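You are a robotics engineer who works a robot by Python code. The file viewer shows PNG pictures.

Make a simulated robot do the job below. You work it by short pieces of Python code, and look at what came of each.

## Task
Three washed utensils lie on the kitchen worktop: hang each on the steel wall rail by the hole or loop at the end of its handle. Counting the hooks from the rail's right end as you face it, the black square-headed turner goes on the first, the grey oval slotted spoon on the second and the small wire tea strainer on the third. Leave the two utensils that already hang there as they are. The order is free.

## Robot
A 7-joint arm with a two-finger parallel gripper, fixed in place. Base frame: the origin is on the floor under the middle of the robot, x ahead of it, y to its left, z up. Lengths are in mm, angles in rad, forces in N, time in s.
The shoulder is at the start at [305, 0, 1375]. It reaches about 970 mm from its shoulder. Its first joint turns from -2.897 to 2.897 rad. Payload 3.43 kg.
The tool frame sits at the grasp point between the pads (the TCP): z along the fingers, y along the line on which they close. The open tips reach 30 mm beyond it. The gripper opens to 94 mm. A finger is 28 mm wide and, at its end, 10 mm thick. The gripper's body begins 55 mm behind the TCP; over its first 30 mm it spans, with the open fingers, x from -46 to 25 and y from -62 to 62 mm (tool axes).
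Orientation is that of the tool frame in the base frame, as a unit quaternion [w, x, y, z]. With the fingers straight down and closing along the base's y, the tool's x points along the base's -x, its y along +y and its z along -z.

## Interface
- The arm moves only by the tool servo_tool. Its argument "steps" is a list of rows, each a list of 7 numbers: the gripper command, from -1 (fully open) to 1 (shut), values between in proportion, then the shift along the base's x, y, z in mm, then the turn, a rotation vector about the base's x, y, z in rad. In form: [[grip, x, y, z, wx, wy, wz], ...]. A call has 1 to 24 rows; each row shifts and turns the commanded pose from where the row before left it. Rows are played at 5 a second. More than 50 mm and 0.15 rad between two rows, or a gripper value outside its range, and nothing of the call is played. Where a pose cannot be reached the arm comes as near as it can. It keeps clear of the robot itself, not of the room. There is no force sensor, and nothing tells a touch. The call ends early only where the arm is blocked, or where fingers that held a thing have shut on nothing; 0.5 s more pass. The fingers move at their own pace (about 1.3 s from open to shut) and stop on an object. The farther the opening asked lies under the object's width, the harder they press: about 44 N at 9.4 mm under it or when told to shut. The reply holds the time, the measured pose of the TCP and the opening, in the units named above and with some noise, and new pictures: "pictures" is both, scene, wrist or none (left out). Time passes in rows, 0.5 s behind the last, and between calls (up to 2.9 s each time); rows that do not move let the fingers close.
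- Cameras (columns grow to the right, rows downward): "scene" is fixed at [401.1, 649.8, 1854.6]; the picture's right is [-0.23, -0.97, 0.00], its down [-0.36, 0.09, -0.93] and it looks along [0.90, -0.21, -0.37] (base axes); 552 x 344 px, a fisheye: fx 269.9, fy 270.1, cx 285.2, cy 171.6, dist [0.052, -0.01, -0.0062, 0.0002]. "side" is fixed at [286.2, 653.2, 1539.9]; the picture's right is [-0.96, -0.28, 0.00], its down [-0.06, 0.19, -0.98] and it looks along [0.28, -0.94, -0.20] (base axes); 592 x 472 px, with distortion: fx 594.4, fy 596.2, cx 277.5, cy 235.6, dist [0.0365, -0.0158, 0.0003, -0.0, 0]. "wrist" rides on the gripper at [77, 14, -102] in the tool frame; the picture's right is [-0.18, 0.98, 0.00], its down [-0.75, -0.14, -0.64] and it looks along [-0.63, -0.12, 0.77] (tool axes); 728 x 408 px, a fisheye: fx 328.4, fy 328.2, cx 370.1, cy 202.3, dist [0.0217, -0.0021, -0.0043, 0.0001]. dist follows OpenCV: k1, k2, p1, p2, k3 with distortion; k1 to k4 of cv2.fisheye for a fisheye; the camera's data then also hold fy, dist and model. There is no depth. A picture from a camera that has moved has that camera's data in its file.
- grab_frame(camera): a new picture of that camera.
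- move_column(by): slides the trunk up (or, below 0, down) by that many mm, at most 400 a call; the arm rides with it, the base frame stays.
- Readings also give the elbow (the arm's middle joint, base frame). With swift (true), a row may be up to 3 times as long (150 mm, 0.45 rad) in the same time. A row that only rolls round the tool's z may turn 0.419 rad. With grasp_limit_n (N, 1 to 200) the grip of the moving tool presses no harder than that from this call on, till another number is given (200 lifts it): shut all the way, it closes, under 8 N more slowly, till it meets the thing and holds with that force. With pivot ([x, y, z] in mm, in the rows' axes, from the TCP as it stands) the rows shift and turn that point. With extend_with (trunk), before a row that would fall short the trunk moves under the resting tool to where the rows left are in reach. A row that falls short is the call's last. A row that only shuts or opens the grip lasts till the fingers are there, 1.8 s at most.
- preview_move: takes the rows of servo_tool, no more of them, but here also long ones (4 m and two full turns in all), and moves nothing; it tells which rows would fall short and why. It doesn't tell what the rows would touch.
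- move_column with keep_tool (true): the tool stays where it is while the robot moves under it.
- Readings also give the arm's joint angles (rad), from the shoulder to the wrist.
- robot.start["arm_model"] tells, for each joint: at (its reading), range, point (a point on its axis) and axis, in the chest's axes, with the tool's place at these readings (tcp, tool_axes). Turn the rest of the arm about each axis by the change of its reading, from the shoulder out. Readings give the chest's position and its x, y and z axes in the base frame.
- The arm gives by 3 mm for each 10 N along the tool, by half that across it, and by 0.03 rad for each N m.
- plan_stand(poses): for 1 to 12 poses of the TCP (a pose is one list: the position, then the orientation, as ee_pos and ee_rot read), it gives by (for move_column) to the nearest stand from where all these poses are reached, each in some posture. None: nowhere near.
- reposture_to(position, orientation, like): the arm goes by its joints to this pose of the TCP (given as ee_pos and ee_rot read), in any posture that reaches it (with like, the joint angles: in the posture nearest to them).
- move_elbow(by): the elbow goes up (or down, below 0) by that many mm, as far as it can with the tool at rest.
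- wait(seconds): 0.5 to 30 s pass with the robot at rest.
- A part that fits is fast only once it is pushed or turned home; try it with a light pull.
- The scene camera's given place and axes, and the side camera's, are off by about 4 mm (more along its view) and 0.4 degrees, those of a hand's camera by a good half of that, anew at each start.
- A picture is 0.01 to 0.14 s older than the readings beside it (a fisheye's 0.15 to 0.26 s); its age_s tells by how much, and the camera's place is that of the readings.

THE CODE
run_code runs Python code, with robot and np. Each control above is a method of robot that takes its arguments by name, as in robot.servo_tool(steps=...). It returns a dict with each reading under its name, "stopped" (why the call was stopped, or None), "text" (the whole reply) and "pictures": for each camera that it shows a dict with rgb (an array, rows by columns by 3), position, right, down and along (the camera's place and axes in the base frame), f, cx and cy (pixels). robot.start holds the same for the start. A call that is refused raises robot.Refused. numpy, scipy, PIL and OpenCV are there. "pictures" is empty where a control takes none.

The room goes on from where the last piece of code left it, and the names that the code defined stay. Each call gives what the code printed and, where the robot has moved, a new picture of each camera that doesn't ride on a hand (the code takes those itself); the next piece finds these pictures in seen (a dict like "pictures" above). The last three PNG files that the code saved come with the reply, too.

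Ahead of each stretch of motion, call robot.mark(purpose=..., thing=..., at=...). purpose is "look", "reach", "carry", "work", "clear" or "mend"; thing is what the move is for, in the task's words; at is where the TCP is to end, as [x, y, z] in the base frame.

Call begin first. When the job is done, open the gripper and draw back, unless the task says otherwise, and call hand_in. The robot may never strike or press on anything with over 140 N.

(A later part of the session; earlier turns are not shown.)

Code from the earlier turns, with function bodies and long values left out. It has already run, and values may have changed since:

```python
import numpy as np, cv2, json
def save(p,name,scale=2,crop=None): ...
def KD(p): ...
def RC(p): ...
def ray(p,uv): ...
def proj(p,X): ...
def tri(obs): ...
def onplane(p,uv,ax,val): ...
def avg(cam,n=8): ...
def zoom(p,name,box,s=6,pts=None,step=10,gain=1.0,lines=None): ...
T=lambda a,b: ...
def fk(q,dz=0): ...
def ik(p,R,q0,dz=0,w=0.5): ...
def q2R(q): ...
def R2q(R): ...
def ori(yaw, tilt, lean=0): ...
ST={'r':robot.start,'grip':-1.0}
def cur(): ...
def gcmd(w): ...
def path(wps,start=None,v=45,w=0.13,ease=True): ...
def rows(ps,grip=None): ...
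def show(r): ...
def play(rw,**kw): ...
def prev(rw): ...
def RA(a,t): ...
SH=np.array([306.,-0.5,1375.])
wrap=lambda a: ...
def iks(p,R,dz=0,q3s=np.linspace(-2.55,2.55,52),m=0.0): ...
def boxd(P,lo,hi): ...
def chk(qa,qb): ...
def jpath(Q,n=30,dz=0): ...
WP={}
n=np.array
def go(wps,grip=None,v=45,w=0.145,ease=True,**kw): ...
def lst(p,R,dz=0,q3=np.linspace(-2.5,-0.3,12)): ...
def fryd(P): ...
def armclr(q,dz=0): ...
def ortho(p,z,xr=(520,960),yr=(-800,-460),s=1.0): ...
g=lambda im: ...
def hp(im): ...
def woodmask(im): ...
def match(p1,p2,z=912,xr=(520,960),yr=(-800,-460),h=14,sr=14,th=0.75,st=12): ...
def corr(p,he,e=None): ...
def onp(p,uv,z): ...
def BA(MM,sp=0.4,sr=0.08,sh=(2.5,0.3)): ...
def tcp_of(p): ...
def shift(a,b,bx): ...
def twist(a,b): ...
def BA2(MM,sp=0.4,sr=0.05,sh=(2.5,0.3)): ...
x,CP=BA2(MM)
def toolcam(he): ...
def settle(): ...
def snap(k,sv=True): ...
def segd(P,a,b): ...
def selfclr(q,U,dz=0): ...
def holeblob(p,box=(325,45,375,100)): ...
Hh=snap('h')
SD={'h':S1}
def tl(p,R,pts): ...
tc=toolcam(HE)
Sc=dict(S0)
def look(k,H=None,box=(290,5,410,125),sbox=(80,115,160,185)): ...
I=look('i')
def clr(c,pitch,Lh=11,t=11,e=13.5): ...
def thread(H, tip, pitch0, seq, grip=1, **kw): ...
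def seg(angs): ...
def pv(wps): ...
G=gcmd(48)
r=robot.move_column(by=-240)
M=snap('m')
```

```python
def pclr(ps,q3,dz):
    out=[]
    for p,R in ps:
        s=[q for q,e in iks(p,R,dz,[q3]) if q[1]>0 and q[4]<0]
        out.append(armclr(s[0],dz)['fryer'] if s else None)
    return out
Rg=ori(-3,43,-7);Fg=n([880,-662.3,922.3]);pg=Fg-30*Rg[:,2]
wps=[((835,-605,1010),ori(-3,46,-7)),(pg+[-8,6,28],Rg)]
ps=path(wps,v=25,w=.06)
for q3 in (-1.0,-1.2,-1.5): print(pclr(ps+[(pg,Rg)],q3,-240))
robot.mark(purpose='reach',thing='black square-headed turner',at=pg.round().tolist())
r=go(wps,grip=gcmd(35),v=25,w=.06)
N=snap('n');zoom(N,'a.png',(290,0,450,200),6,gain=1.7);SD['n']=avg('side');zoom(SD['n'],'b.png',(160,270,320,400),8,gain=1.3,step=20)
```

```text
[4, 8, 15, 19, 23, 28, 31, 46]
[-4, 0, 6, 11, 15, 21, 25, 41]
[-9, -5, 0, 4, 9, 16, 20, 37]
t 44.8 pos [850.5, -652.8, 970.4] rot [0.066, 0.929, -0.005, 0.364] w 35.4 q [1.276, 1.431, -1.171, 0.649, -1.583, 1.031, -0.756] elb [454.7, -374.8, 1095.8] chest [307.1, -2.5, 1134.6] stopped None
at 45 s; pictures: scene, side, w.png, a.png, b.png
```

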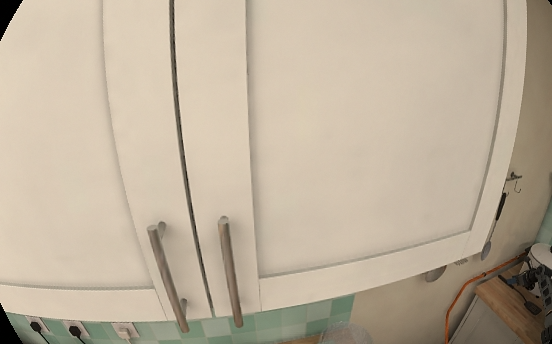

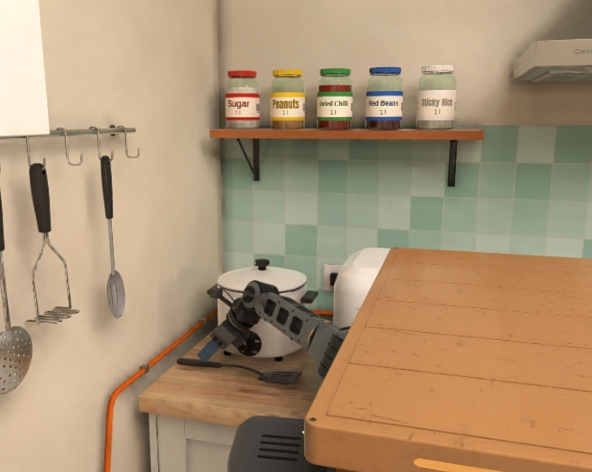

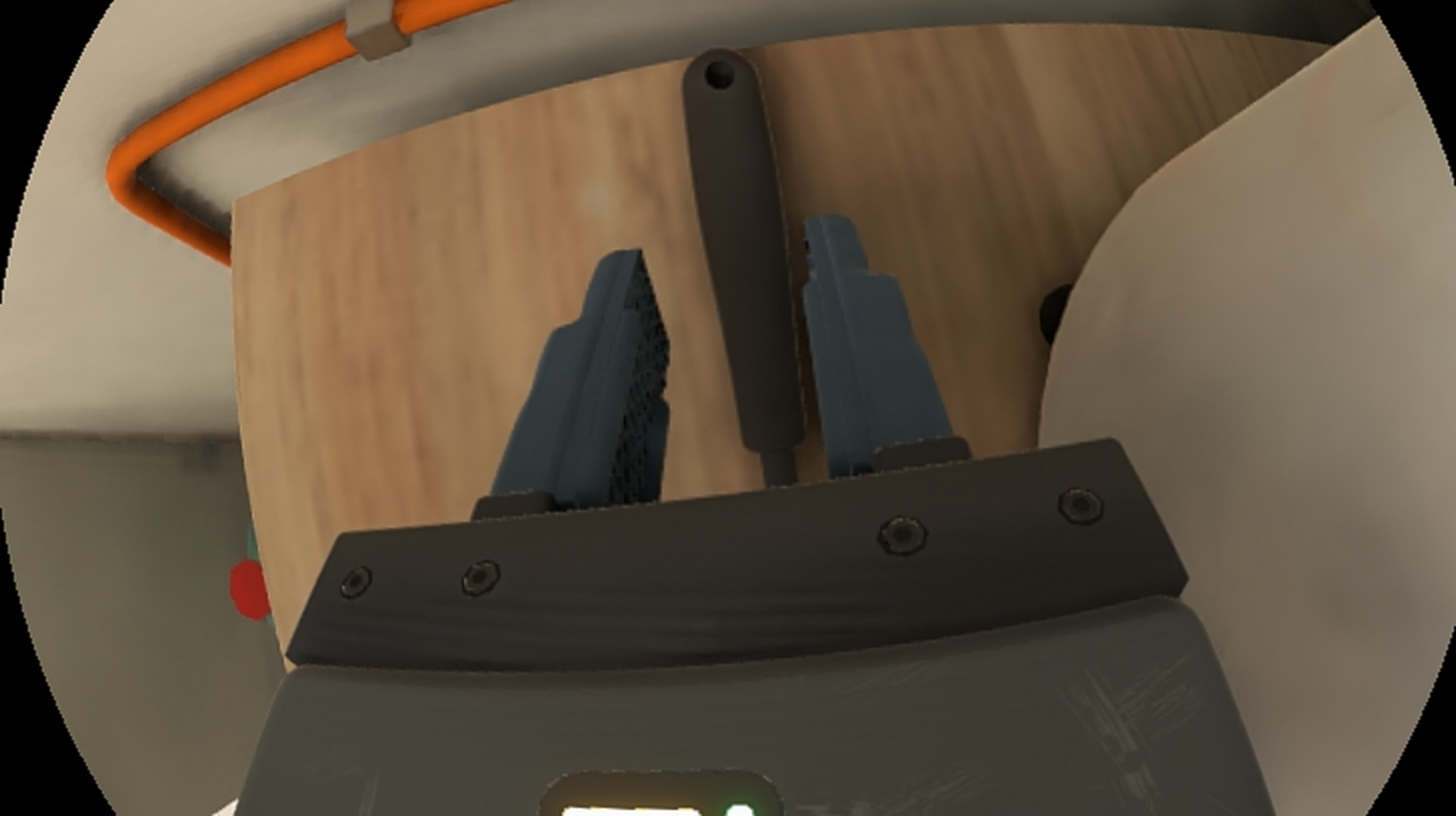

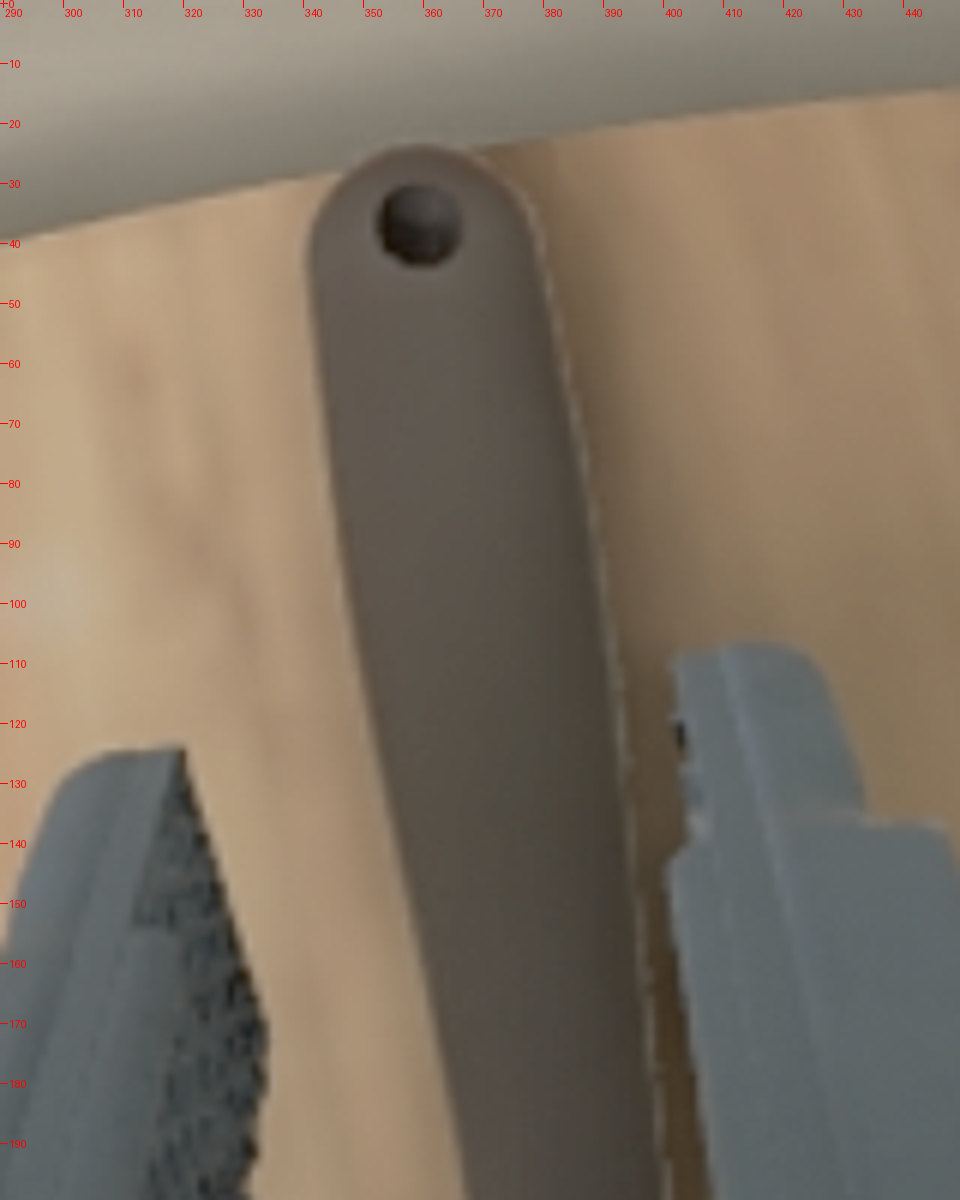

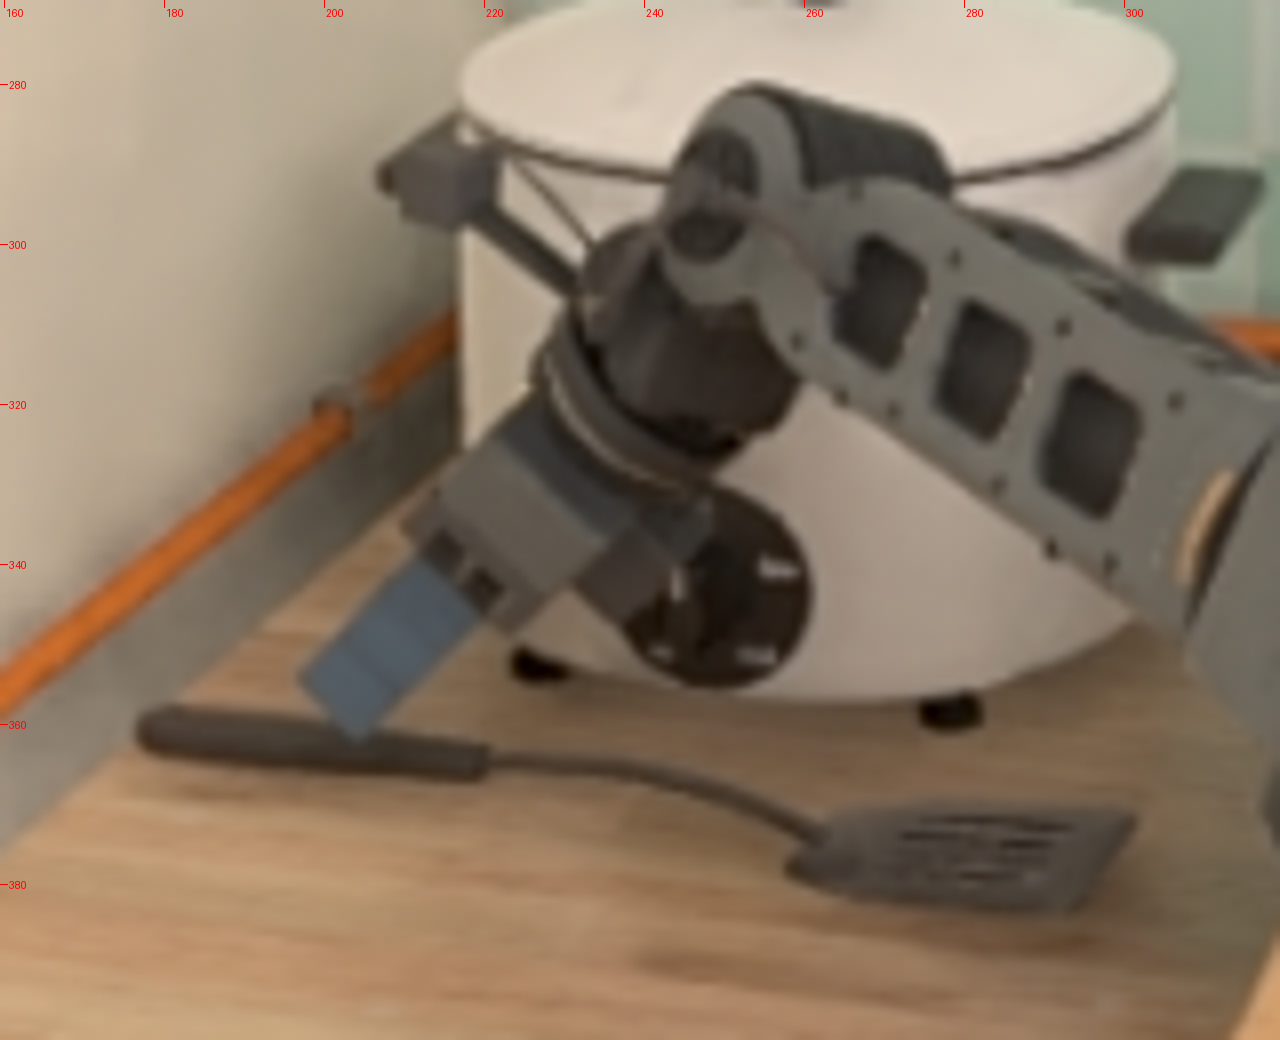

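```python
pN,RN=tcp_of(WP['n']);print(pN,ST['r']['ee_pos'])
print('hole top',tri([(M,n((425.3,42))),(N,n((359.3,36.8)))]))
X=n([onplane(N,uv,2,920) for uv in [(340.7,43),(379,38),(345,82),(386.7,77),(352,122),(392.5,117),(360,157),(396.5,152),(367,196),(400.5,192),(371.5,219),(402.5,215)]]);print(np.c_[(X[::2]+X[1::2])/2,np.linalg.norm(X[::2]-X[1::2],axis=1)].round(1))
print([onplane(N,uv,2,924) for uv in [(359.3,36.8),(352,37.3),(366.7,36.3),(358.5,29.8),(360,44.2)]])
m=match(M,N,z=910.5,xr=(760,980),yr=(-900,-450),h=12,sr=6,st=8)
Z=n([tri([(M,a[0]),(N,a[1])])[0] for a in m]);print(len(m),np.percentile(Z[:,2],[25,50,75]),np.median([a[2] for a in m],0))
print('corner',tri([(M,n((220,75.7))),(N,n((116.5,101)))]))
```

```text
[ 851.27601066 -652.3832011   970.92016743] [850.4, -653.0, 970.5]
hole top (array([ 940.2, -663.7,  927.3]), [[-0.2, -0.3], [0.3, 0.5]])
[[ 942.5 -664.   920.    23.5]
 [ 915.4 -663.   920.    24.3]
 [ 890.2 -662.2  920.    22.9]
 [ 869.8 -661.8  920.    20.3]
 [ 847.8 -660.8  920.    18.3]
 [ 835.1 -660.2  920.    16.9]]
[array([ 942.6, -663.9,  924. ]), array([ 943.1, -659.5,  924. ]), array([ 942.2, -668.2,  924. ]), array([ 947.8, -664.2,  924. ]), array([ 937.3, -663.4,  924. ])]
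215 [911.5 912.1 914.5] [0.16208749 0.72677681]
corner (array([ 953. , -480. ,  913.1]), [[-0.2, -0.4], [0.3, 0.4]])
at 45 s; pictures: none, as the robot has not moved
```

```python
G=ST['grip']
rw=[[G,6,-5,-7,0,0,0.012],[G,3,-1.1,-11,0,0,0],[G,0.4,0,-8.3,0,0,0]]
prev(rw);play(rw);print(tcp_of(robot.grab_frame(camera='wrist')['pictures']['wrist'])[0])
```

```text
3 every row is in reach
t 46.3 pos [860.4, -657.2, 945.2] rot [0.064, 0.929, 0.003, 0.363] w 35.4 q [1.187, 1.428, -1.143, 0.464, -1.548, 1.014, -0.897] elb [484.4, -360.1, 1094.9] chest [307.1, -2.5, 1134.6] stopped None
[ 861.71908852 -657.43440654  943.68505867]
at 46 s; pictures: scene, side
```

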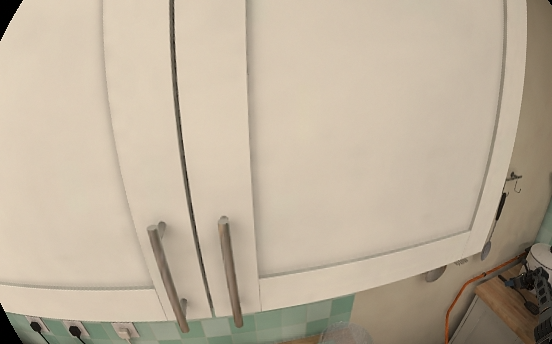

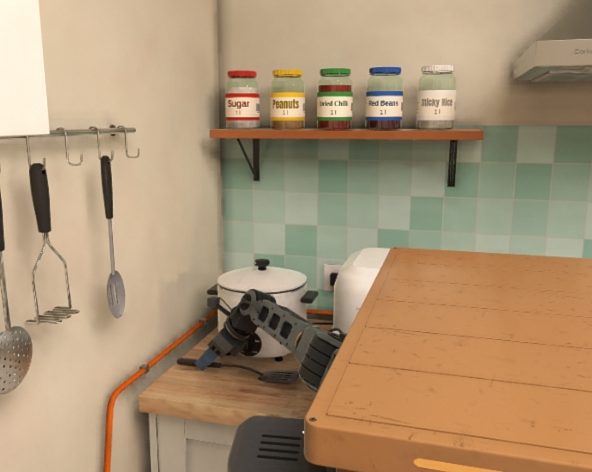

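```python
O0=avg('wrist');play([[1,0,0,0,0,0,0]])
O=snap('o',False);SD['o']=avg('side')
im=np.hstack([p['rgb'][0:240,280:460] for p in (O0,O)]);save((255*(im/255.)**0.6).astype(np.uint8),'a.png',4)
zoom(SD['o'],'b.png',(160,270,320,400),8,gain=1.3,step=20)
```

```text
t 47.0 pos [859.8, -659.0, 944.2] rot [0.064, 0.93, 0.002, 0.363] w 20.8 q [1.178, 1.431, -1.14, 0.442, -1.543, 1.016, -0.911] elb [492.0, -357.5, 1095.9] chest [307.2, -2.5, 1134.6] stopped None
at 48 s; pictures: scene, side, a.png, b.png
```

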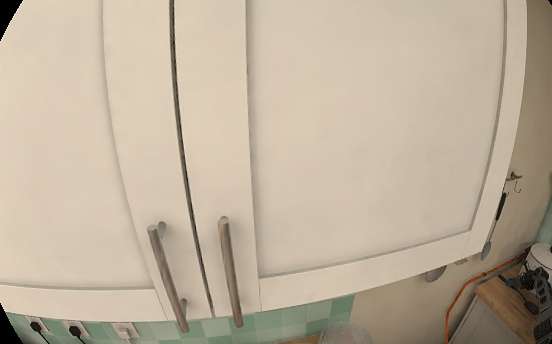

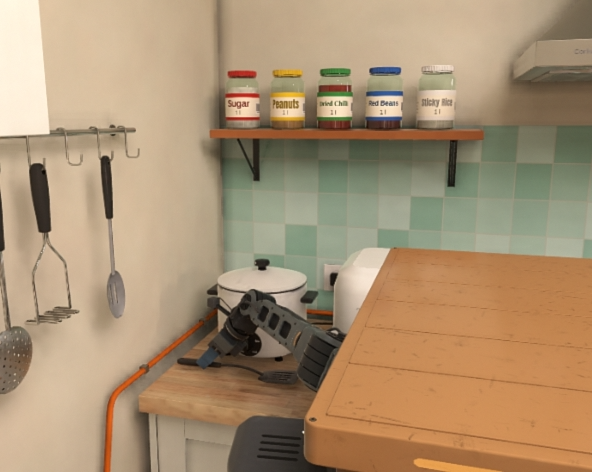

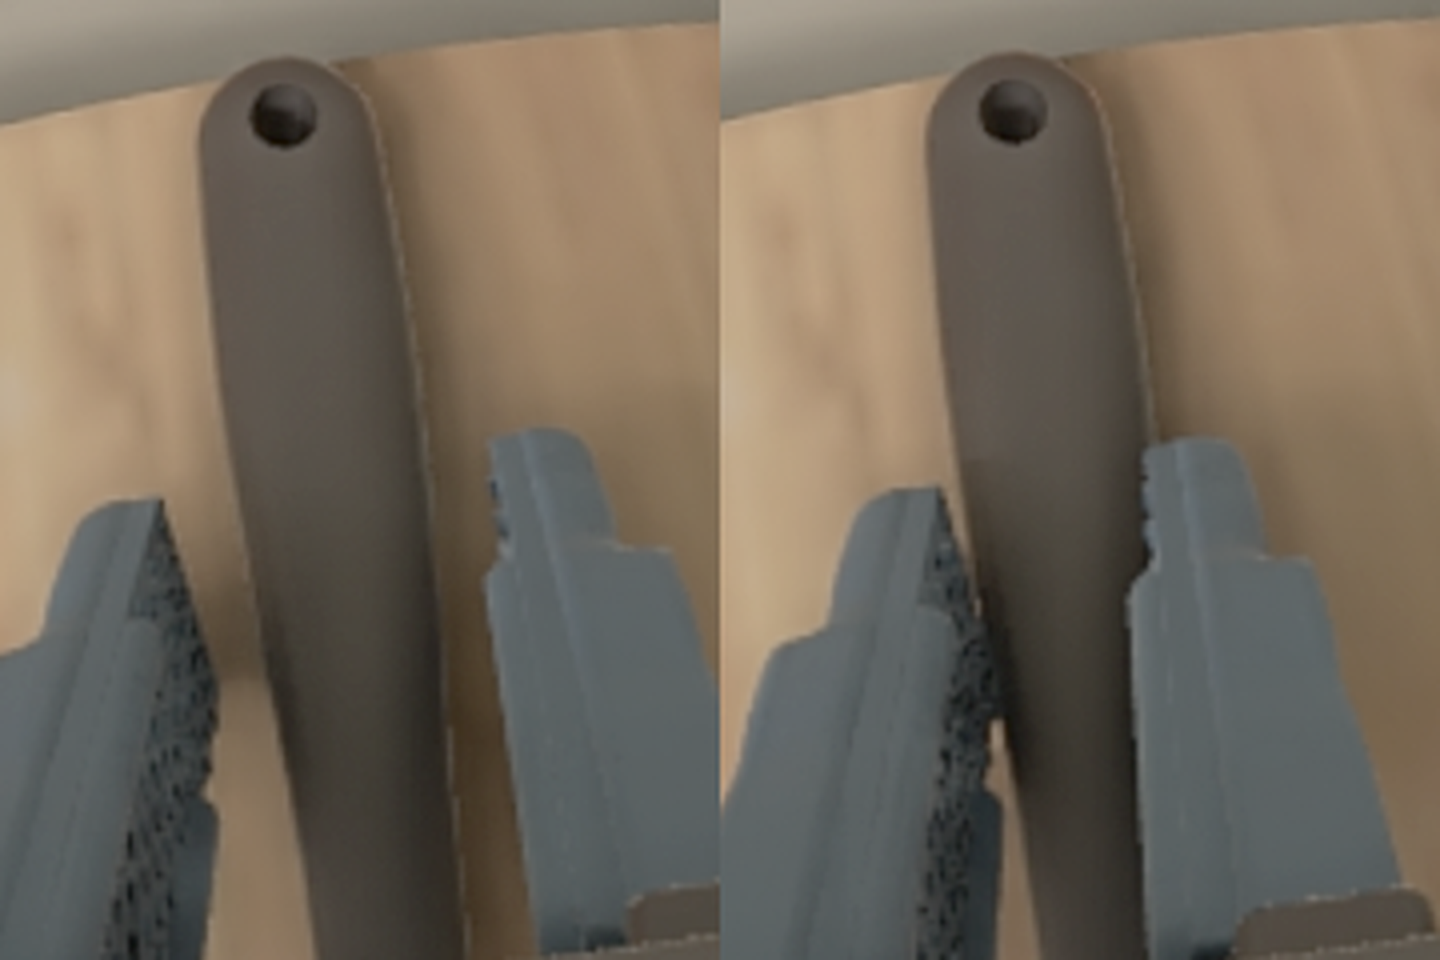

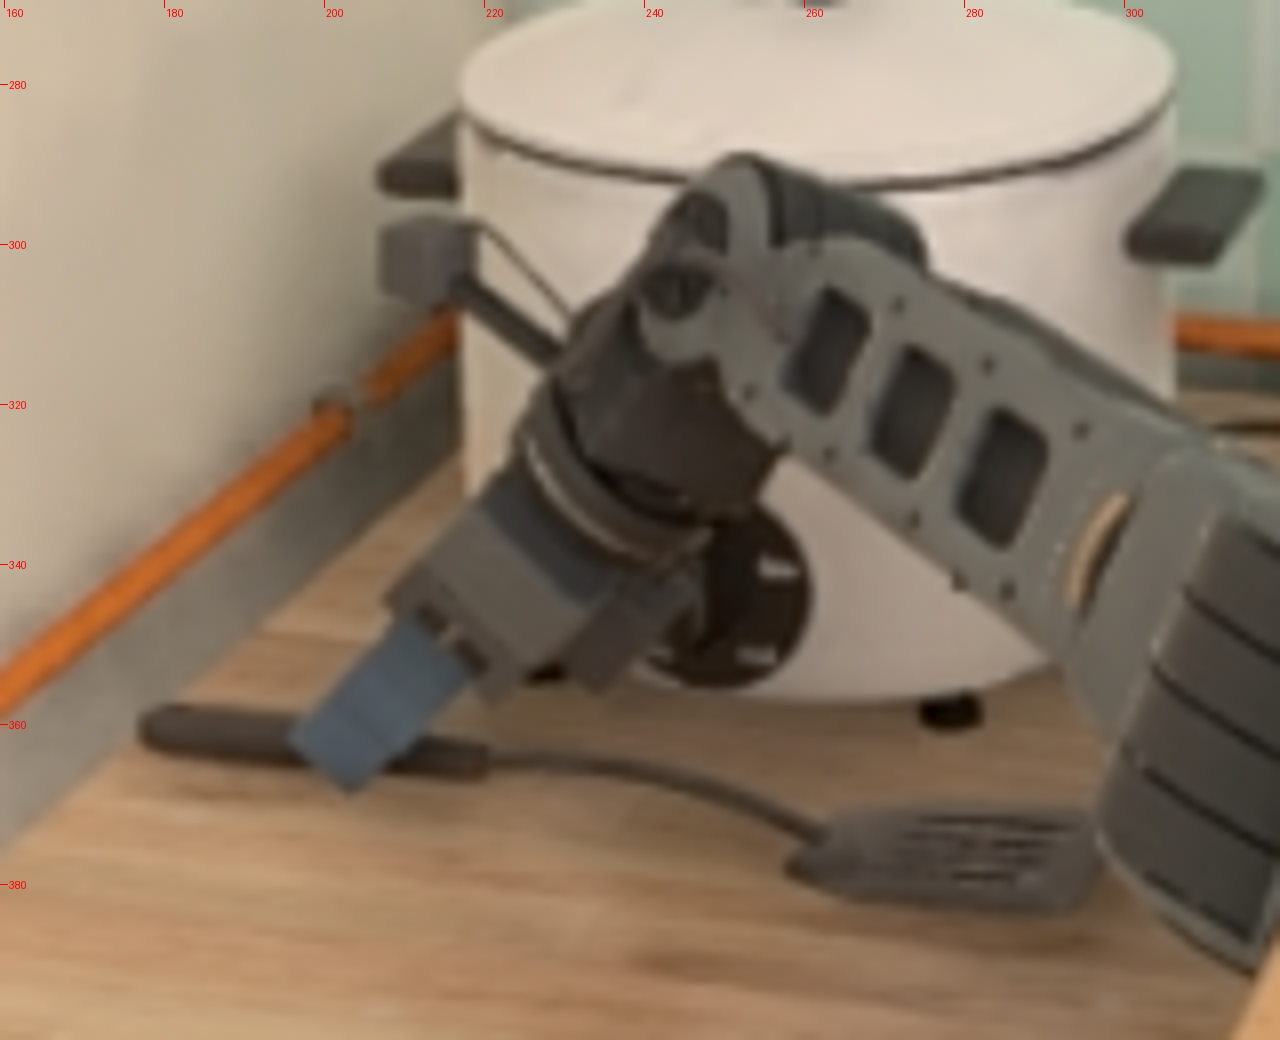

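```python
robot.mark(purpose='carry',thing='black square-headed turner',at=[845,-469,1495])
play([[1,0,.5,2,0,0,0],[1,0,2,5,0,0,0],[1,0,4,9,0,0,0],[1,0,7,12,0,0,0],[1,0,8,12,0,0,0],[1,0,6,8,0,0,0],[1,0,3,3,0,0,0]])
Pp=snap('p',False);SD['p']=avg('side')
im=np.hstack([p['rgb'][0:240,280:460] for p in (O,Pp)]);save((255*(im/255.)**0.6).astype(np.uint8),'a.png',4)
zoom(SD['p'],'b.png',(160,270,320,400),8,gain=1.3,step=20)
```

```text
t 49.3 pos [861.0, -628.7, 996.5] rot [0.066, 0.929, 0.001, 0.364] w 20.8 q [1.312, 1.449, -1.199, 0.792, -1.609, 1.045, -0.637] elb [443.6, -380.6, 1103.0] chest [307.1, -2.5, 1134.6] stopped None
at 50 s; pictures: scene, side, a.png, b.png
```

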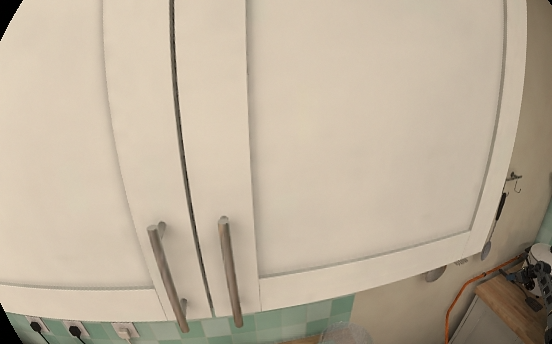

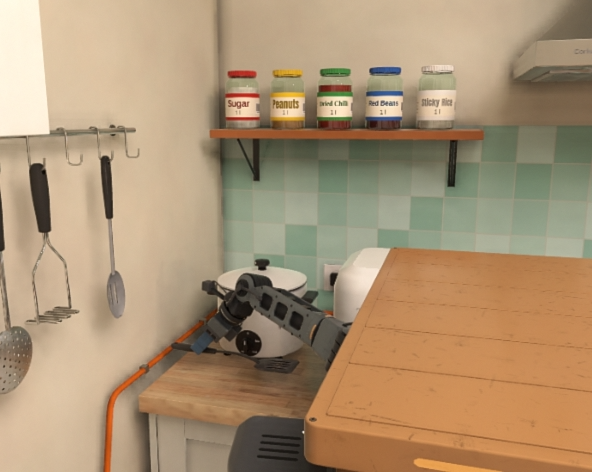

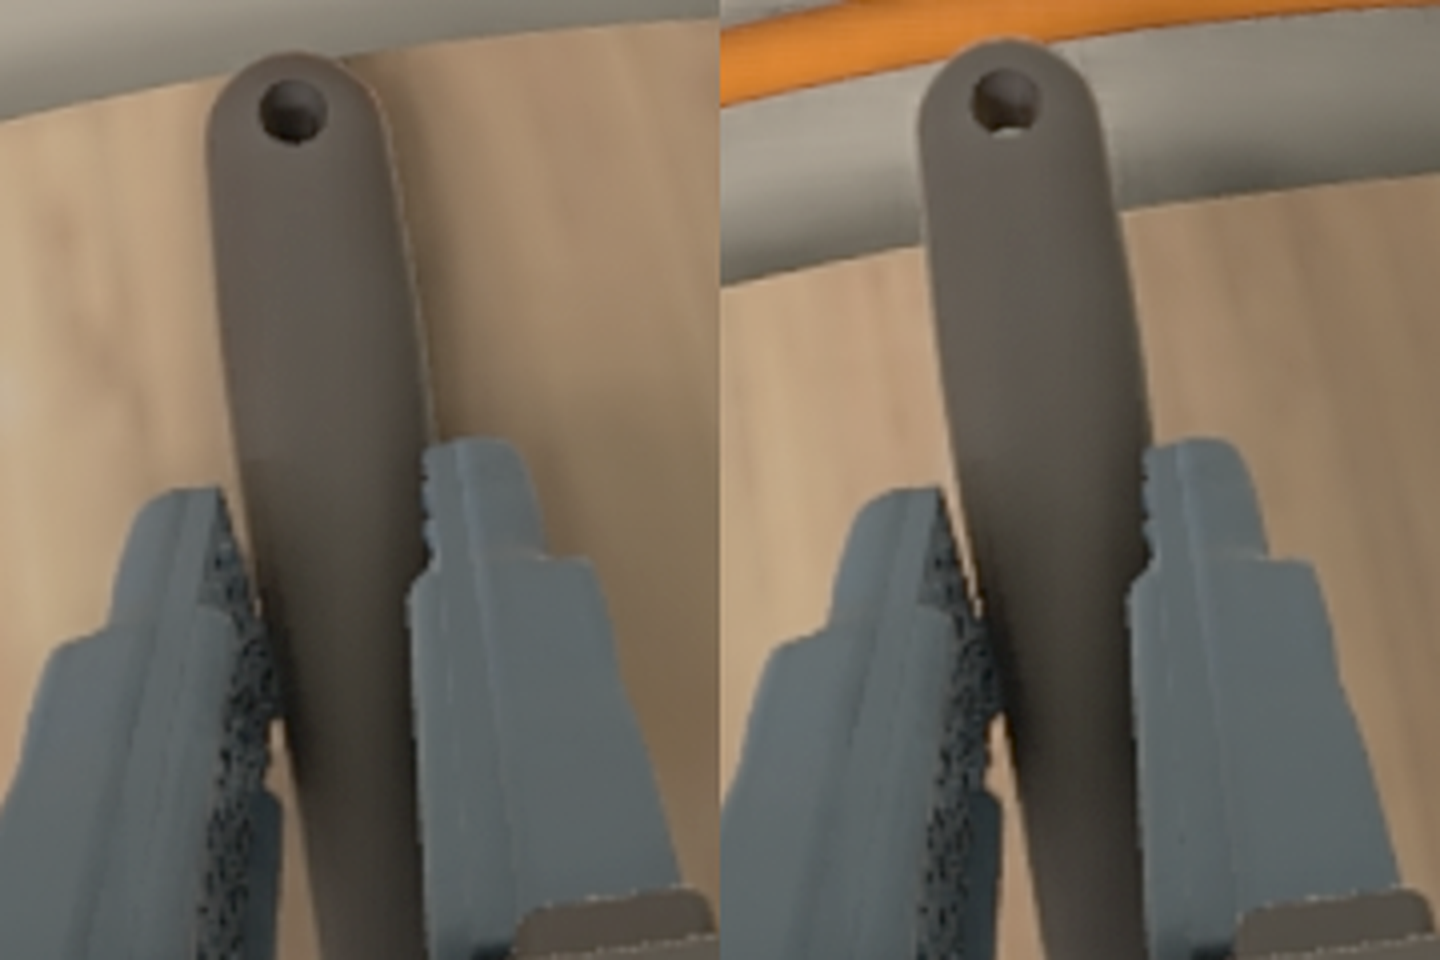

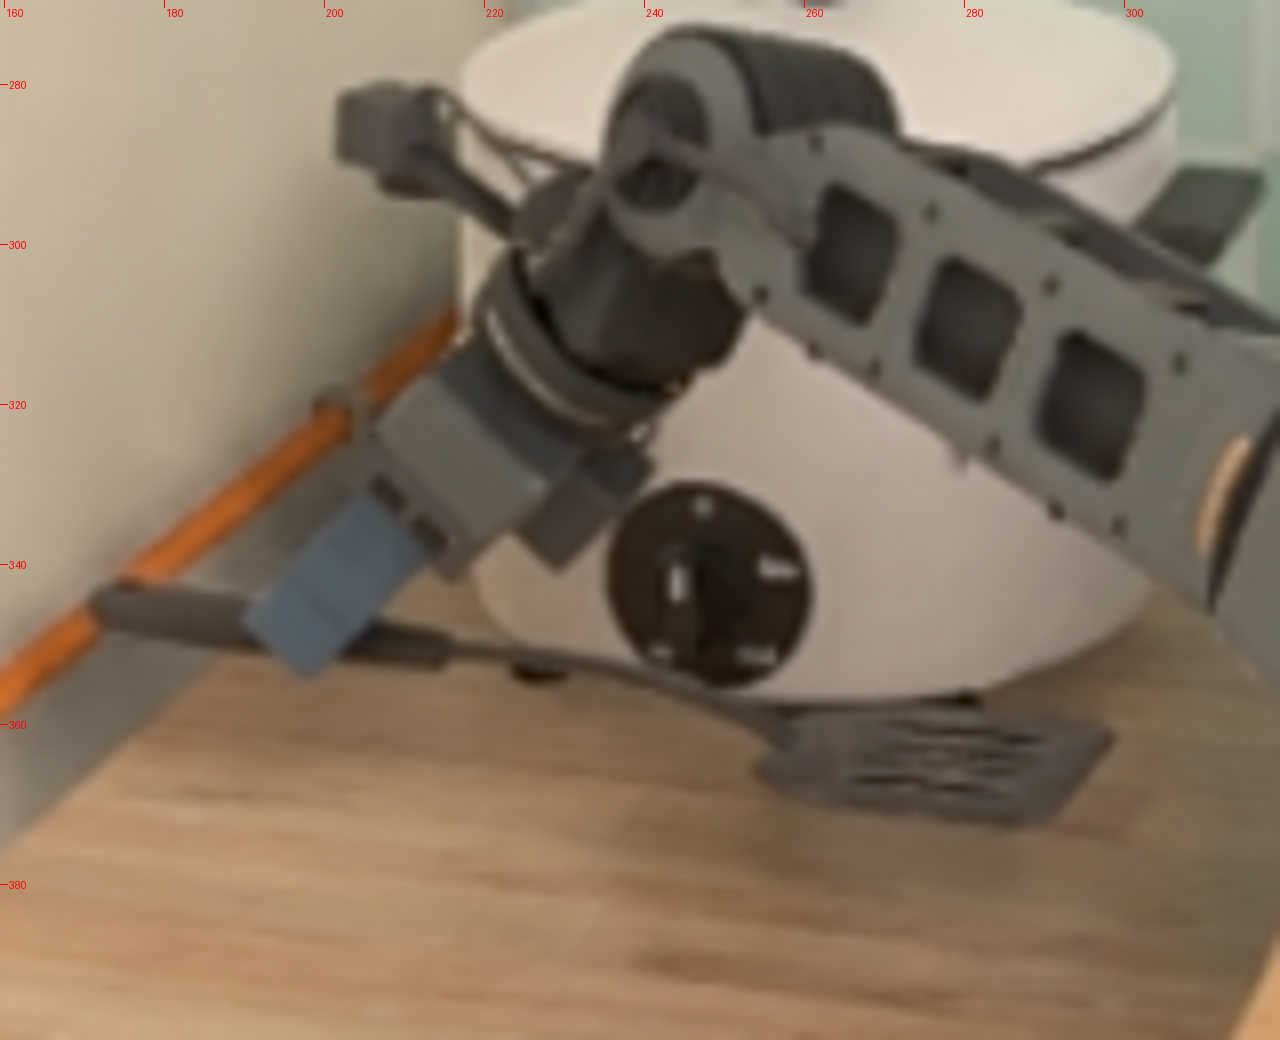

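```python
pP,RP=tcp_of(WP['p']);pO,RO=tcp_of(WP['o'])
print('hole top in tool at grasp',RO.T@(onplane(O,(353,27.5),2,925.5)-pO), onplane(O,(353,27.5),2,925.5))
print([onplane(Sc,uv,1,y) for uv,y in [((177,360.5),-664.5),((220,364.7),-660),((170.7,344.8),-634),((215.5,350.8),-630)]])
HT=n([42,0,72.])
r=robot.move_column(by=240);ST['r']=r;show(r)
R=ori(0,50);p=n([918,-500,1494])-R@HT
TU=(n([[630,-615,925],[630,-685,925],[720,-620,915],[780,-657,928]])-pO)@RO
wps=[((845,-560,1390),ori(-1,47,-3)),(p,R)]
for q3 in (-0.9,-1.2): print([[selfclr(q,TU) for q,e in iks(a,b,0,[q3]) if q[1]>0 and q[4]<0] for a,b in path(wps,v=30)])
r=go(wps,v=28,w=.06)
Q=look('q',box=(260,0,400,110),sbox=(100,110,220,190));save(Q,'w.png',2)
```

```text
hole top in tool at grasp [46.04105164  0.34450738 67.99882658] [ 939.7 -666.7  925.5]
[array([ 948.4, -664.5,  914.8]), array([ 826.9, -660. ,  920.1]), array([ 949.1, -634. ,  969.4]), array([ 825.7, -630. ,  969.2])]
t 53.7 pos [860.6, -628.7, 1235.0] rot [0.065, 0.929, 0.002, 0.364] w 20.7 q [1.309, 1.44, -1.176, 0.789, -1.63, 1.056, -0.642] elb [444.5, -375.6, 1337.0] chest [306.6, -1.3, 1373.6] stopped None
[[99], [95], [88], [81], [75], [69], [64], [60], [56], [53], [51], [50], [49]]
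[[110], [108], [103], [99], [95], [92], [89], [87], [86], [84], [82], [81], [80]]
t 56.7 pos [835.2, -499.9, 1509.3] rot [0.002, 0.906, -0.001, 0.424] w 20.7 q [1.435, 1.717, -1.018, 1.171, -1.456, 1.281, -0.216] elb [390.8, -387.8, 1456.0] chest [306.4, -1.1, 1373.7] stopped None
tcp [ 834.2 -501.5 1507.6] hole [ 916.4 -501.5 1493.4] tilt 49.9
at 57 s; pictures: scene, side, a.png, b.png, w.png
```

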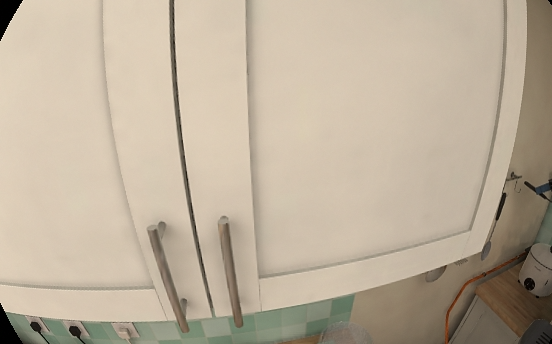

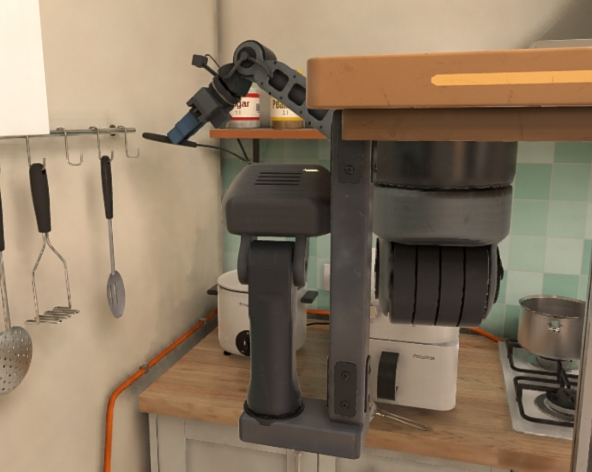

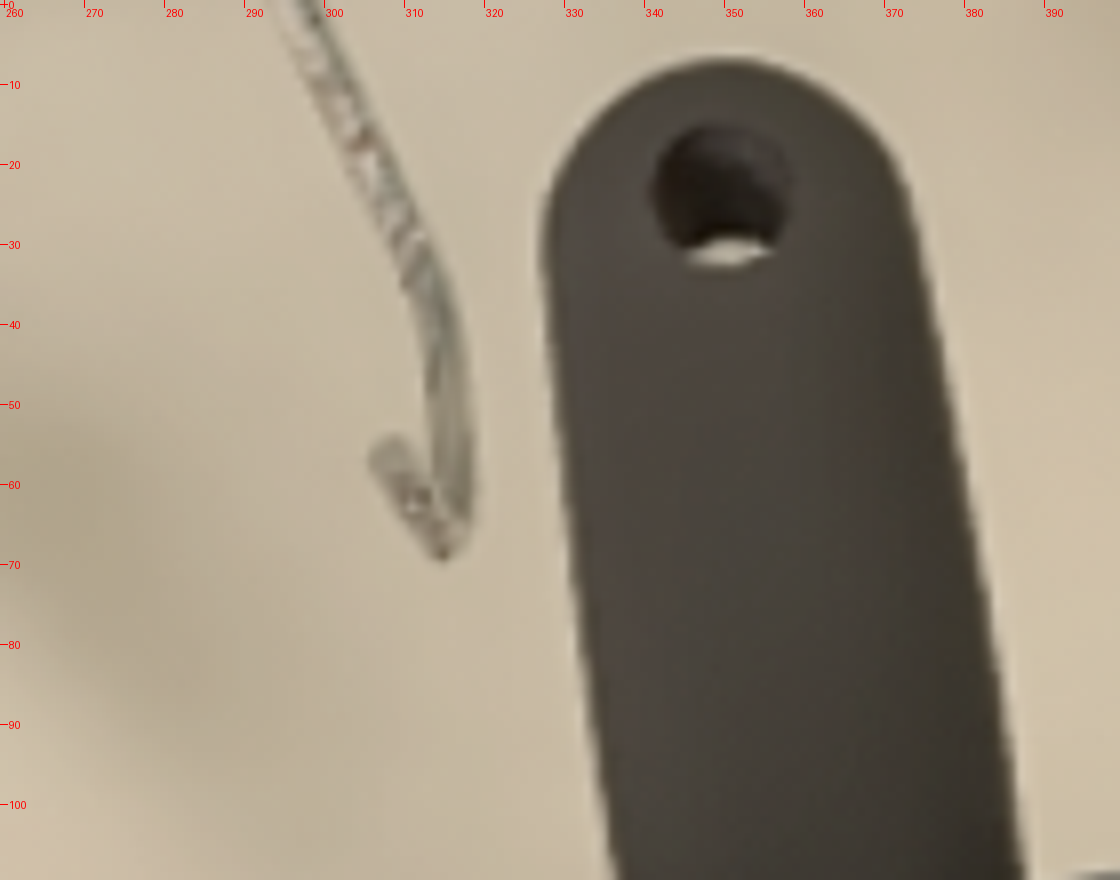

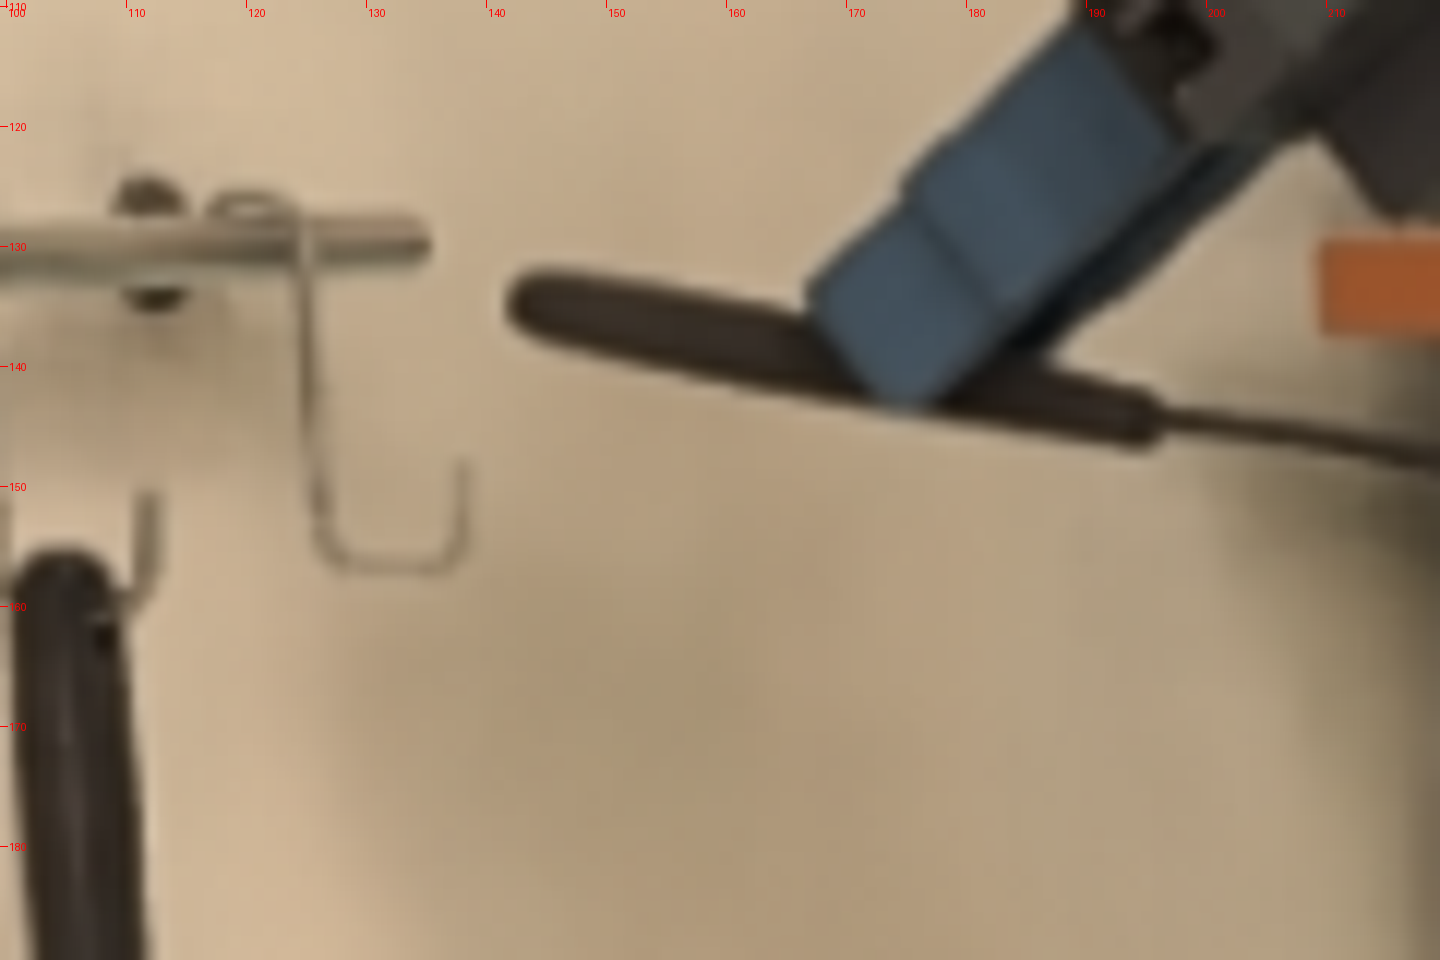

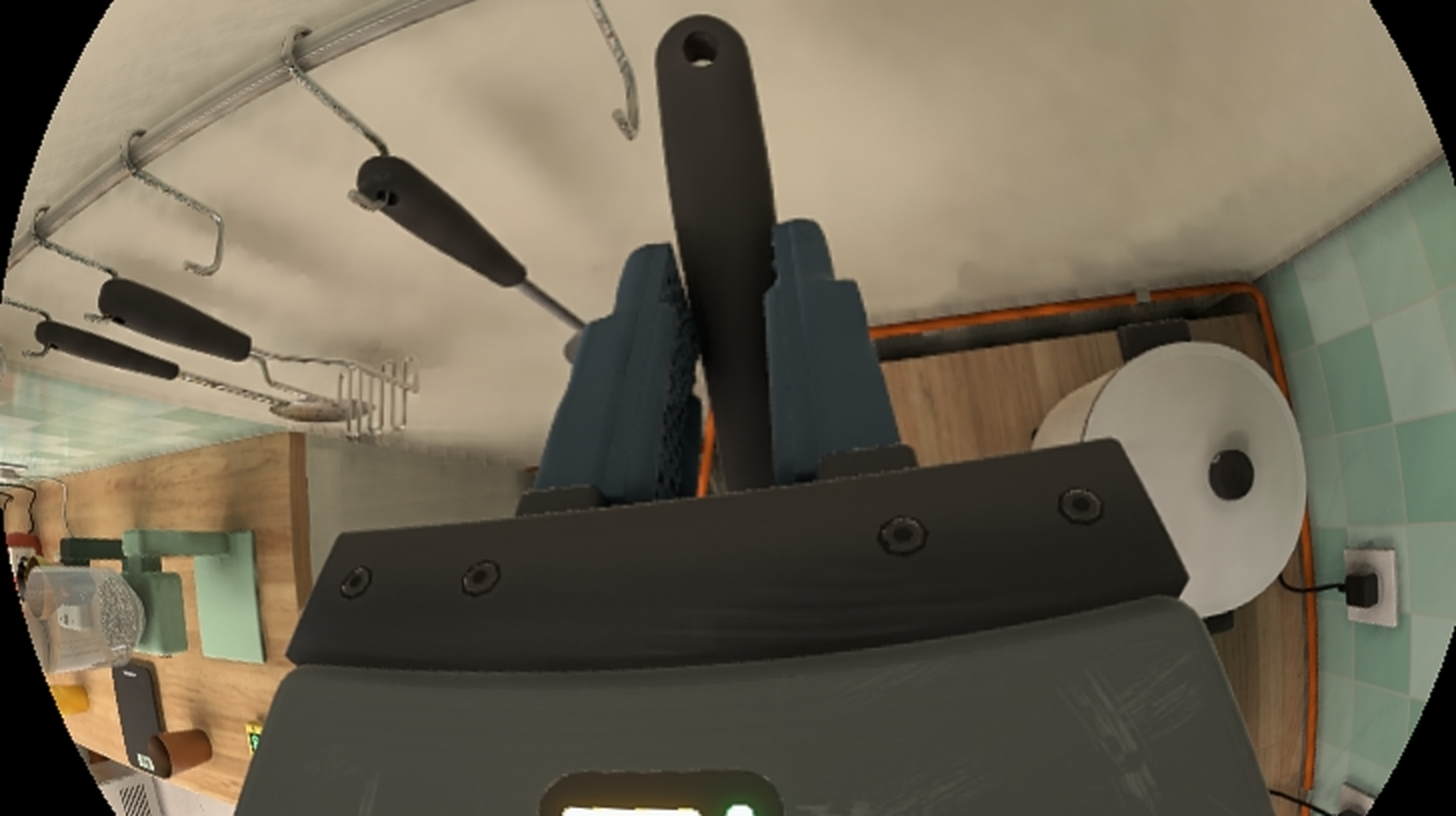

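```python
pQ,RQ=tcp_of(WP['q'])
def online(c,uv,s,a,b):
    nn=np.cross(ray(s,a),ray(s,b));d=ray(c,uv);return c['position']+d*((s['position']-c['position'])@nn)/(d@nn)
print('tip',tri([(Q,n((308,56.3))),(Sc,n((138,147.7)))]),online(Q,(308,56.3),Sc,(130,147.5),(150,148)))
print('tip 3 wrist views',tri([(Q,n((308,56.3))),(Hh,n((439,35.5))),(I,n((563.3,41)))]))
Hc=online(Q,(350.6,30.7),Sc,(141.6,134.8),(196.5,144.4));print('hole',Hc,RQ.T@(Hc-pQ),proj(Sc,Hc))
a,b=onplane(Sc,(141.6,134.8),1,Hc[1]),onplane(Sc,(196.5,144.4),1,Hc[1]);print(a,b,np.degrees(np.arctan2(a[2]-b[2],a[0]-b[0])))
X=n([online(Q,uv,Sc,(141.6,134.8),(196.5,144.4)) for uv in [(327,34),(374,28),(330.5,70),(381,65),(336,106),(386.5,101),(349,6.7)]]);print(X.round(1))
print('top/bottom',onplane(Q,(349.6,23.7),2,Hc[2]+5.5),onplane(Q,(351.5,37.5),2,Hc[2]-5.5),onplane(Q,(348.5,14.7),2,Hc[2]+6),onplane(Q,(350.5,32.7),2,Hc[2]+5),onplane(Q,(351,29),2,Hc[2]-5))
print('hook bottom',[onplane(Q,uv,2,1453) for uv in [(315,40),(316,58)]])
print('hook3',tri([(Q,n((93.5,133))),(Hh,n((144.5,109))),(I,n((167.7,112.3))),(Sc,n((81,153.2)))]))
```

```text
tip (array([ 923.8, -470.1, 1471.2]), [[0.4, 0.6], [-0.2, -0.1]]) [ 924.47820485 -469.7680502  1471.01450635]
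tip 3 wrist views (array([ 926.7, -469.3, 1469.5]), [[-0.0, -1.4], [1.5, 0.2], [-2.2, 1.0]])
hole [ 917.72997247 -499.94627172 1494.69233505] [43.87369382 -1.54572079 72.22034118] [146.96032219 135.73898082]
[ 930.3 -499.9 1496.5] [ 803.9 -499.9 1478.3] 8.193552803869176
[[ 917.4 -487.7 1496.1]
 [ 918.  -512.1 1493.3]
 [ 896.1 -487.7 1493. ]
 [ 895.9 -512.7 1490. ]
 [ 876.6 -488.5 1490.1]
 [ 876.5 -512.8 1487.2]
 [ 933.5 -500.7 1496.9]]
top/bottom [ 917.9 -500.5 1500.2] [ 917.5 -499.4 1489.2] [ 923.9 -500.5 1500.7] [ 912.2 -500.4 1499.7] [ 923.2 -499.6 1489.7]
hook bottom [array([ 951.2, -469.8, 1453. ]), array([ 935.4, -470. , 1453. ])]
hook3 (array([ 922.9, -268.5, 1470.2]), [[-2.6, -2.8], [0.8, 1.2], [3.1, 1.7], [-0.3, 0.9]])
at 57 s; pictures: none, as the robot has not moved
```

```python
HT=RQ.T@(Hc+[0,-.2,0]-pQ);T1=n([924.4,-469.9,1471.1])
robot.mark(purpose='carry',thing='black square-headed turner',at=[841,-470,1485])
play([[1,2,9,-1,0,0,0],[1,3,14,-4,0,0,0],[1,1.7,7.2,-6,0,0,0]])
Rr=look('r',box=(280,0,420,110),sbox=(100,110,220,190))
```

```text
t 58.2 pos [842.2, -469.4, 1497.6] rot [0.002, 0.906, -0.001, 0.424] w 20.7 q [1.452, 1.7, -1.038, 1.295, -1.485, 1.246, -0.115] elb [387.2, -387.7, 1447.4] chest [306.4, -1.1, 1373.7] stopped None
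tcp [ 842.6 -471.1 1496.9] hole [ 926.2 -469.9 1484. ] tilt 49.9
at 59 s; pictures: scene, side, a.png, b.png
```

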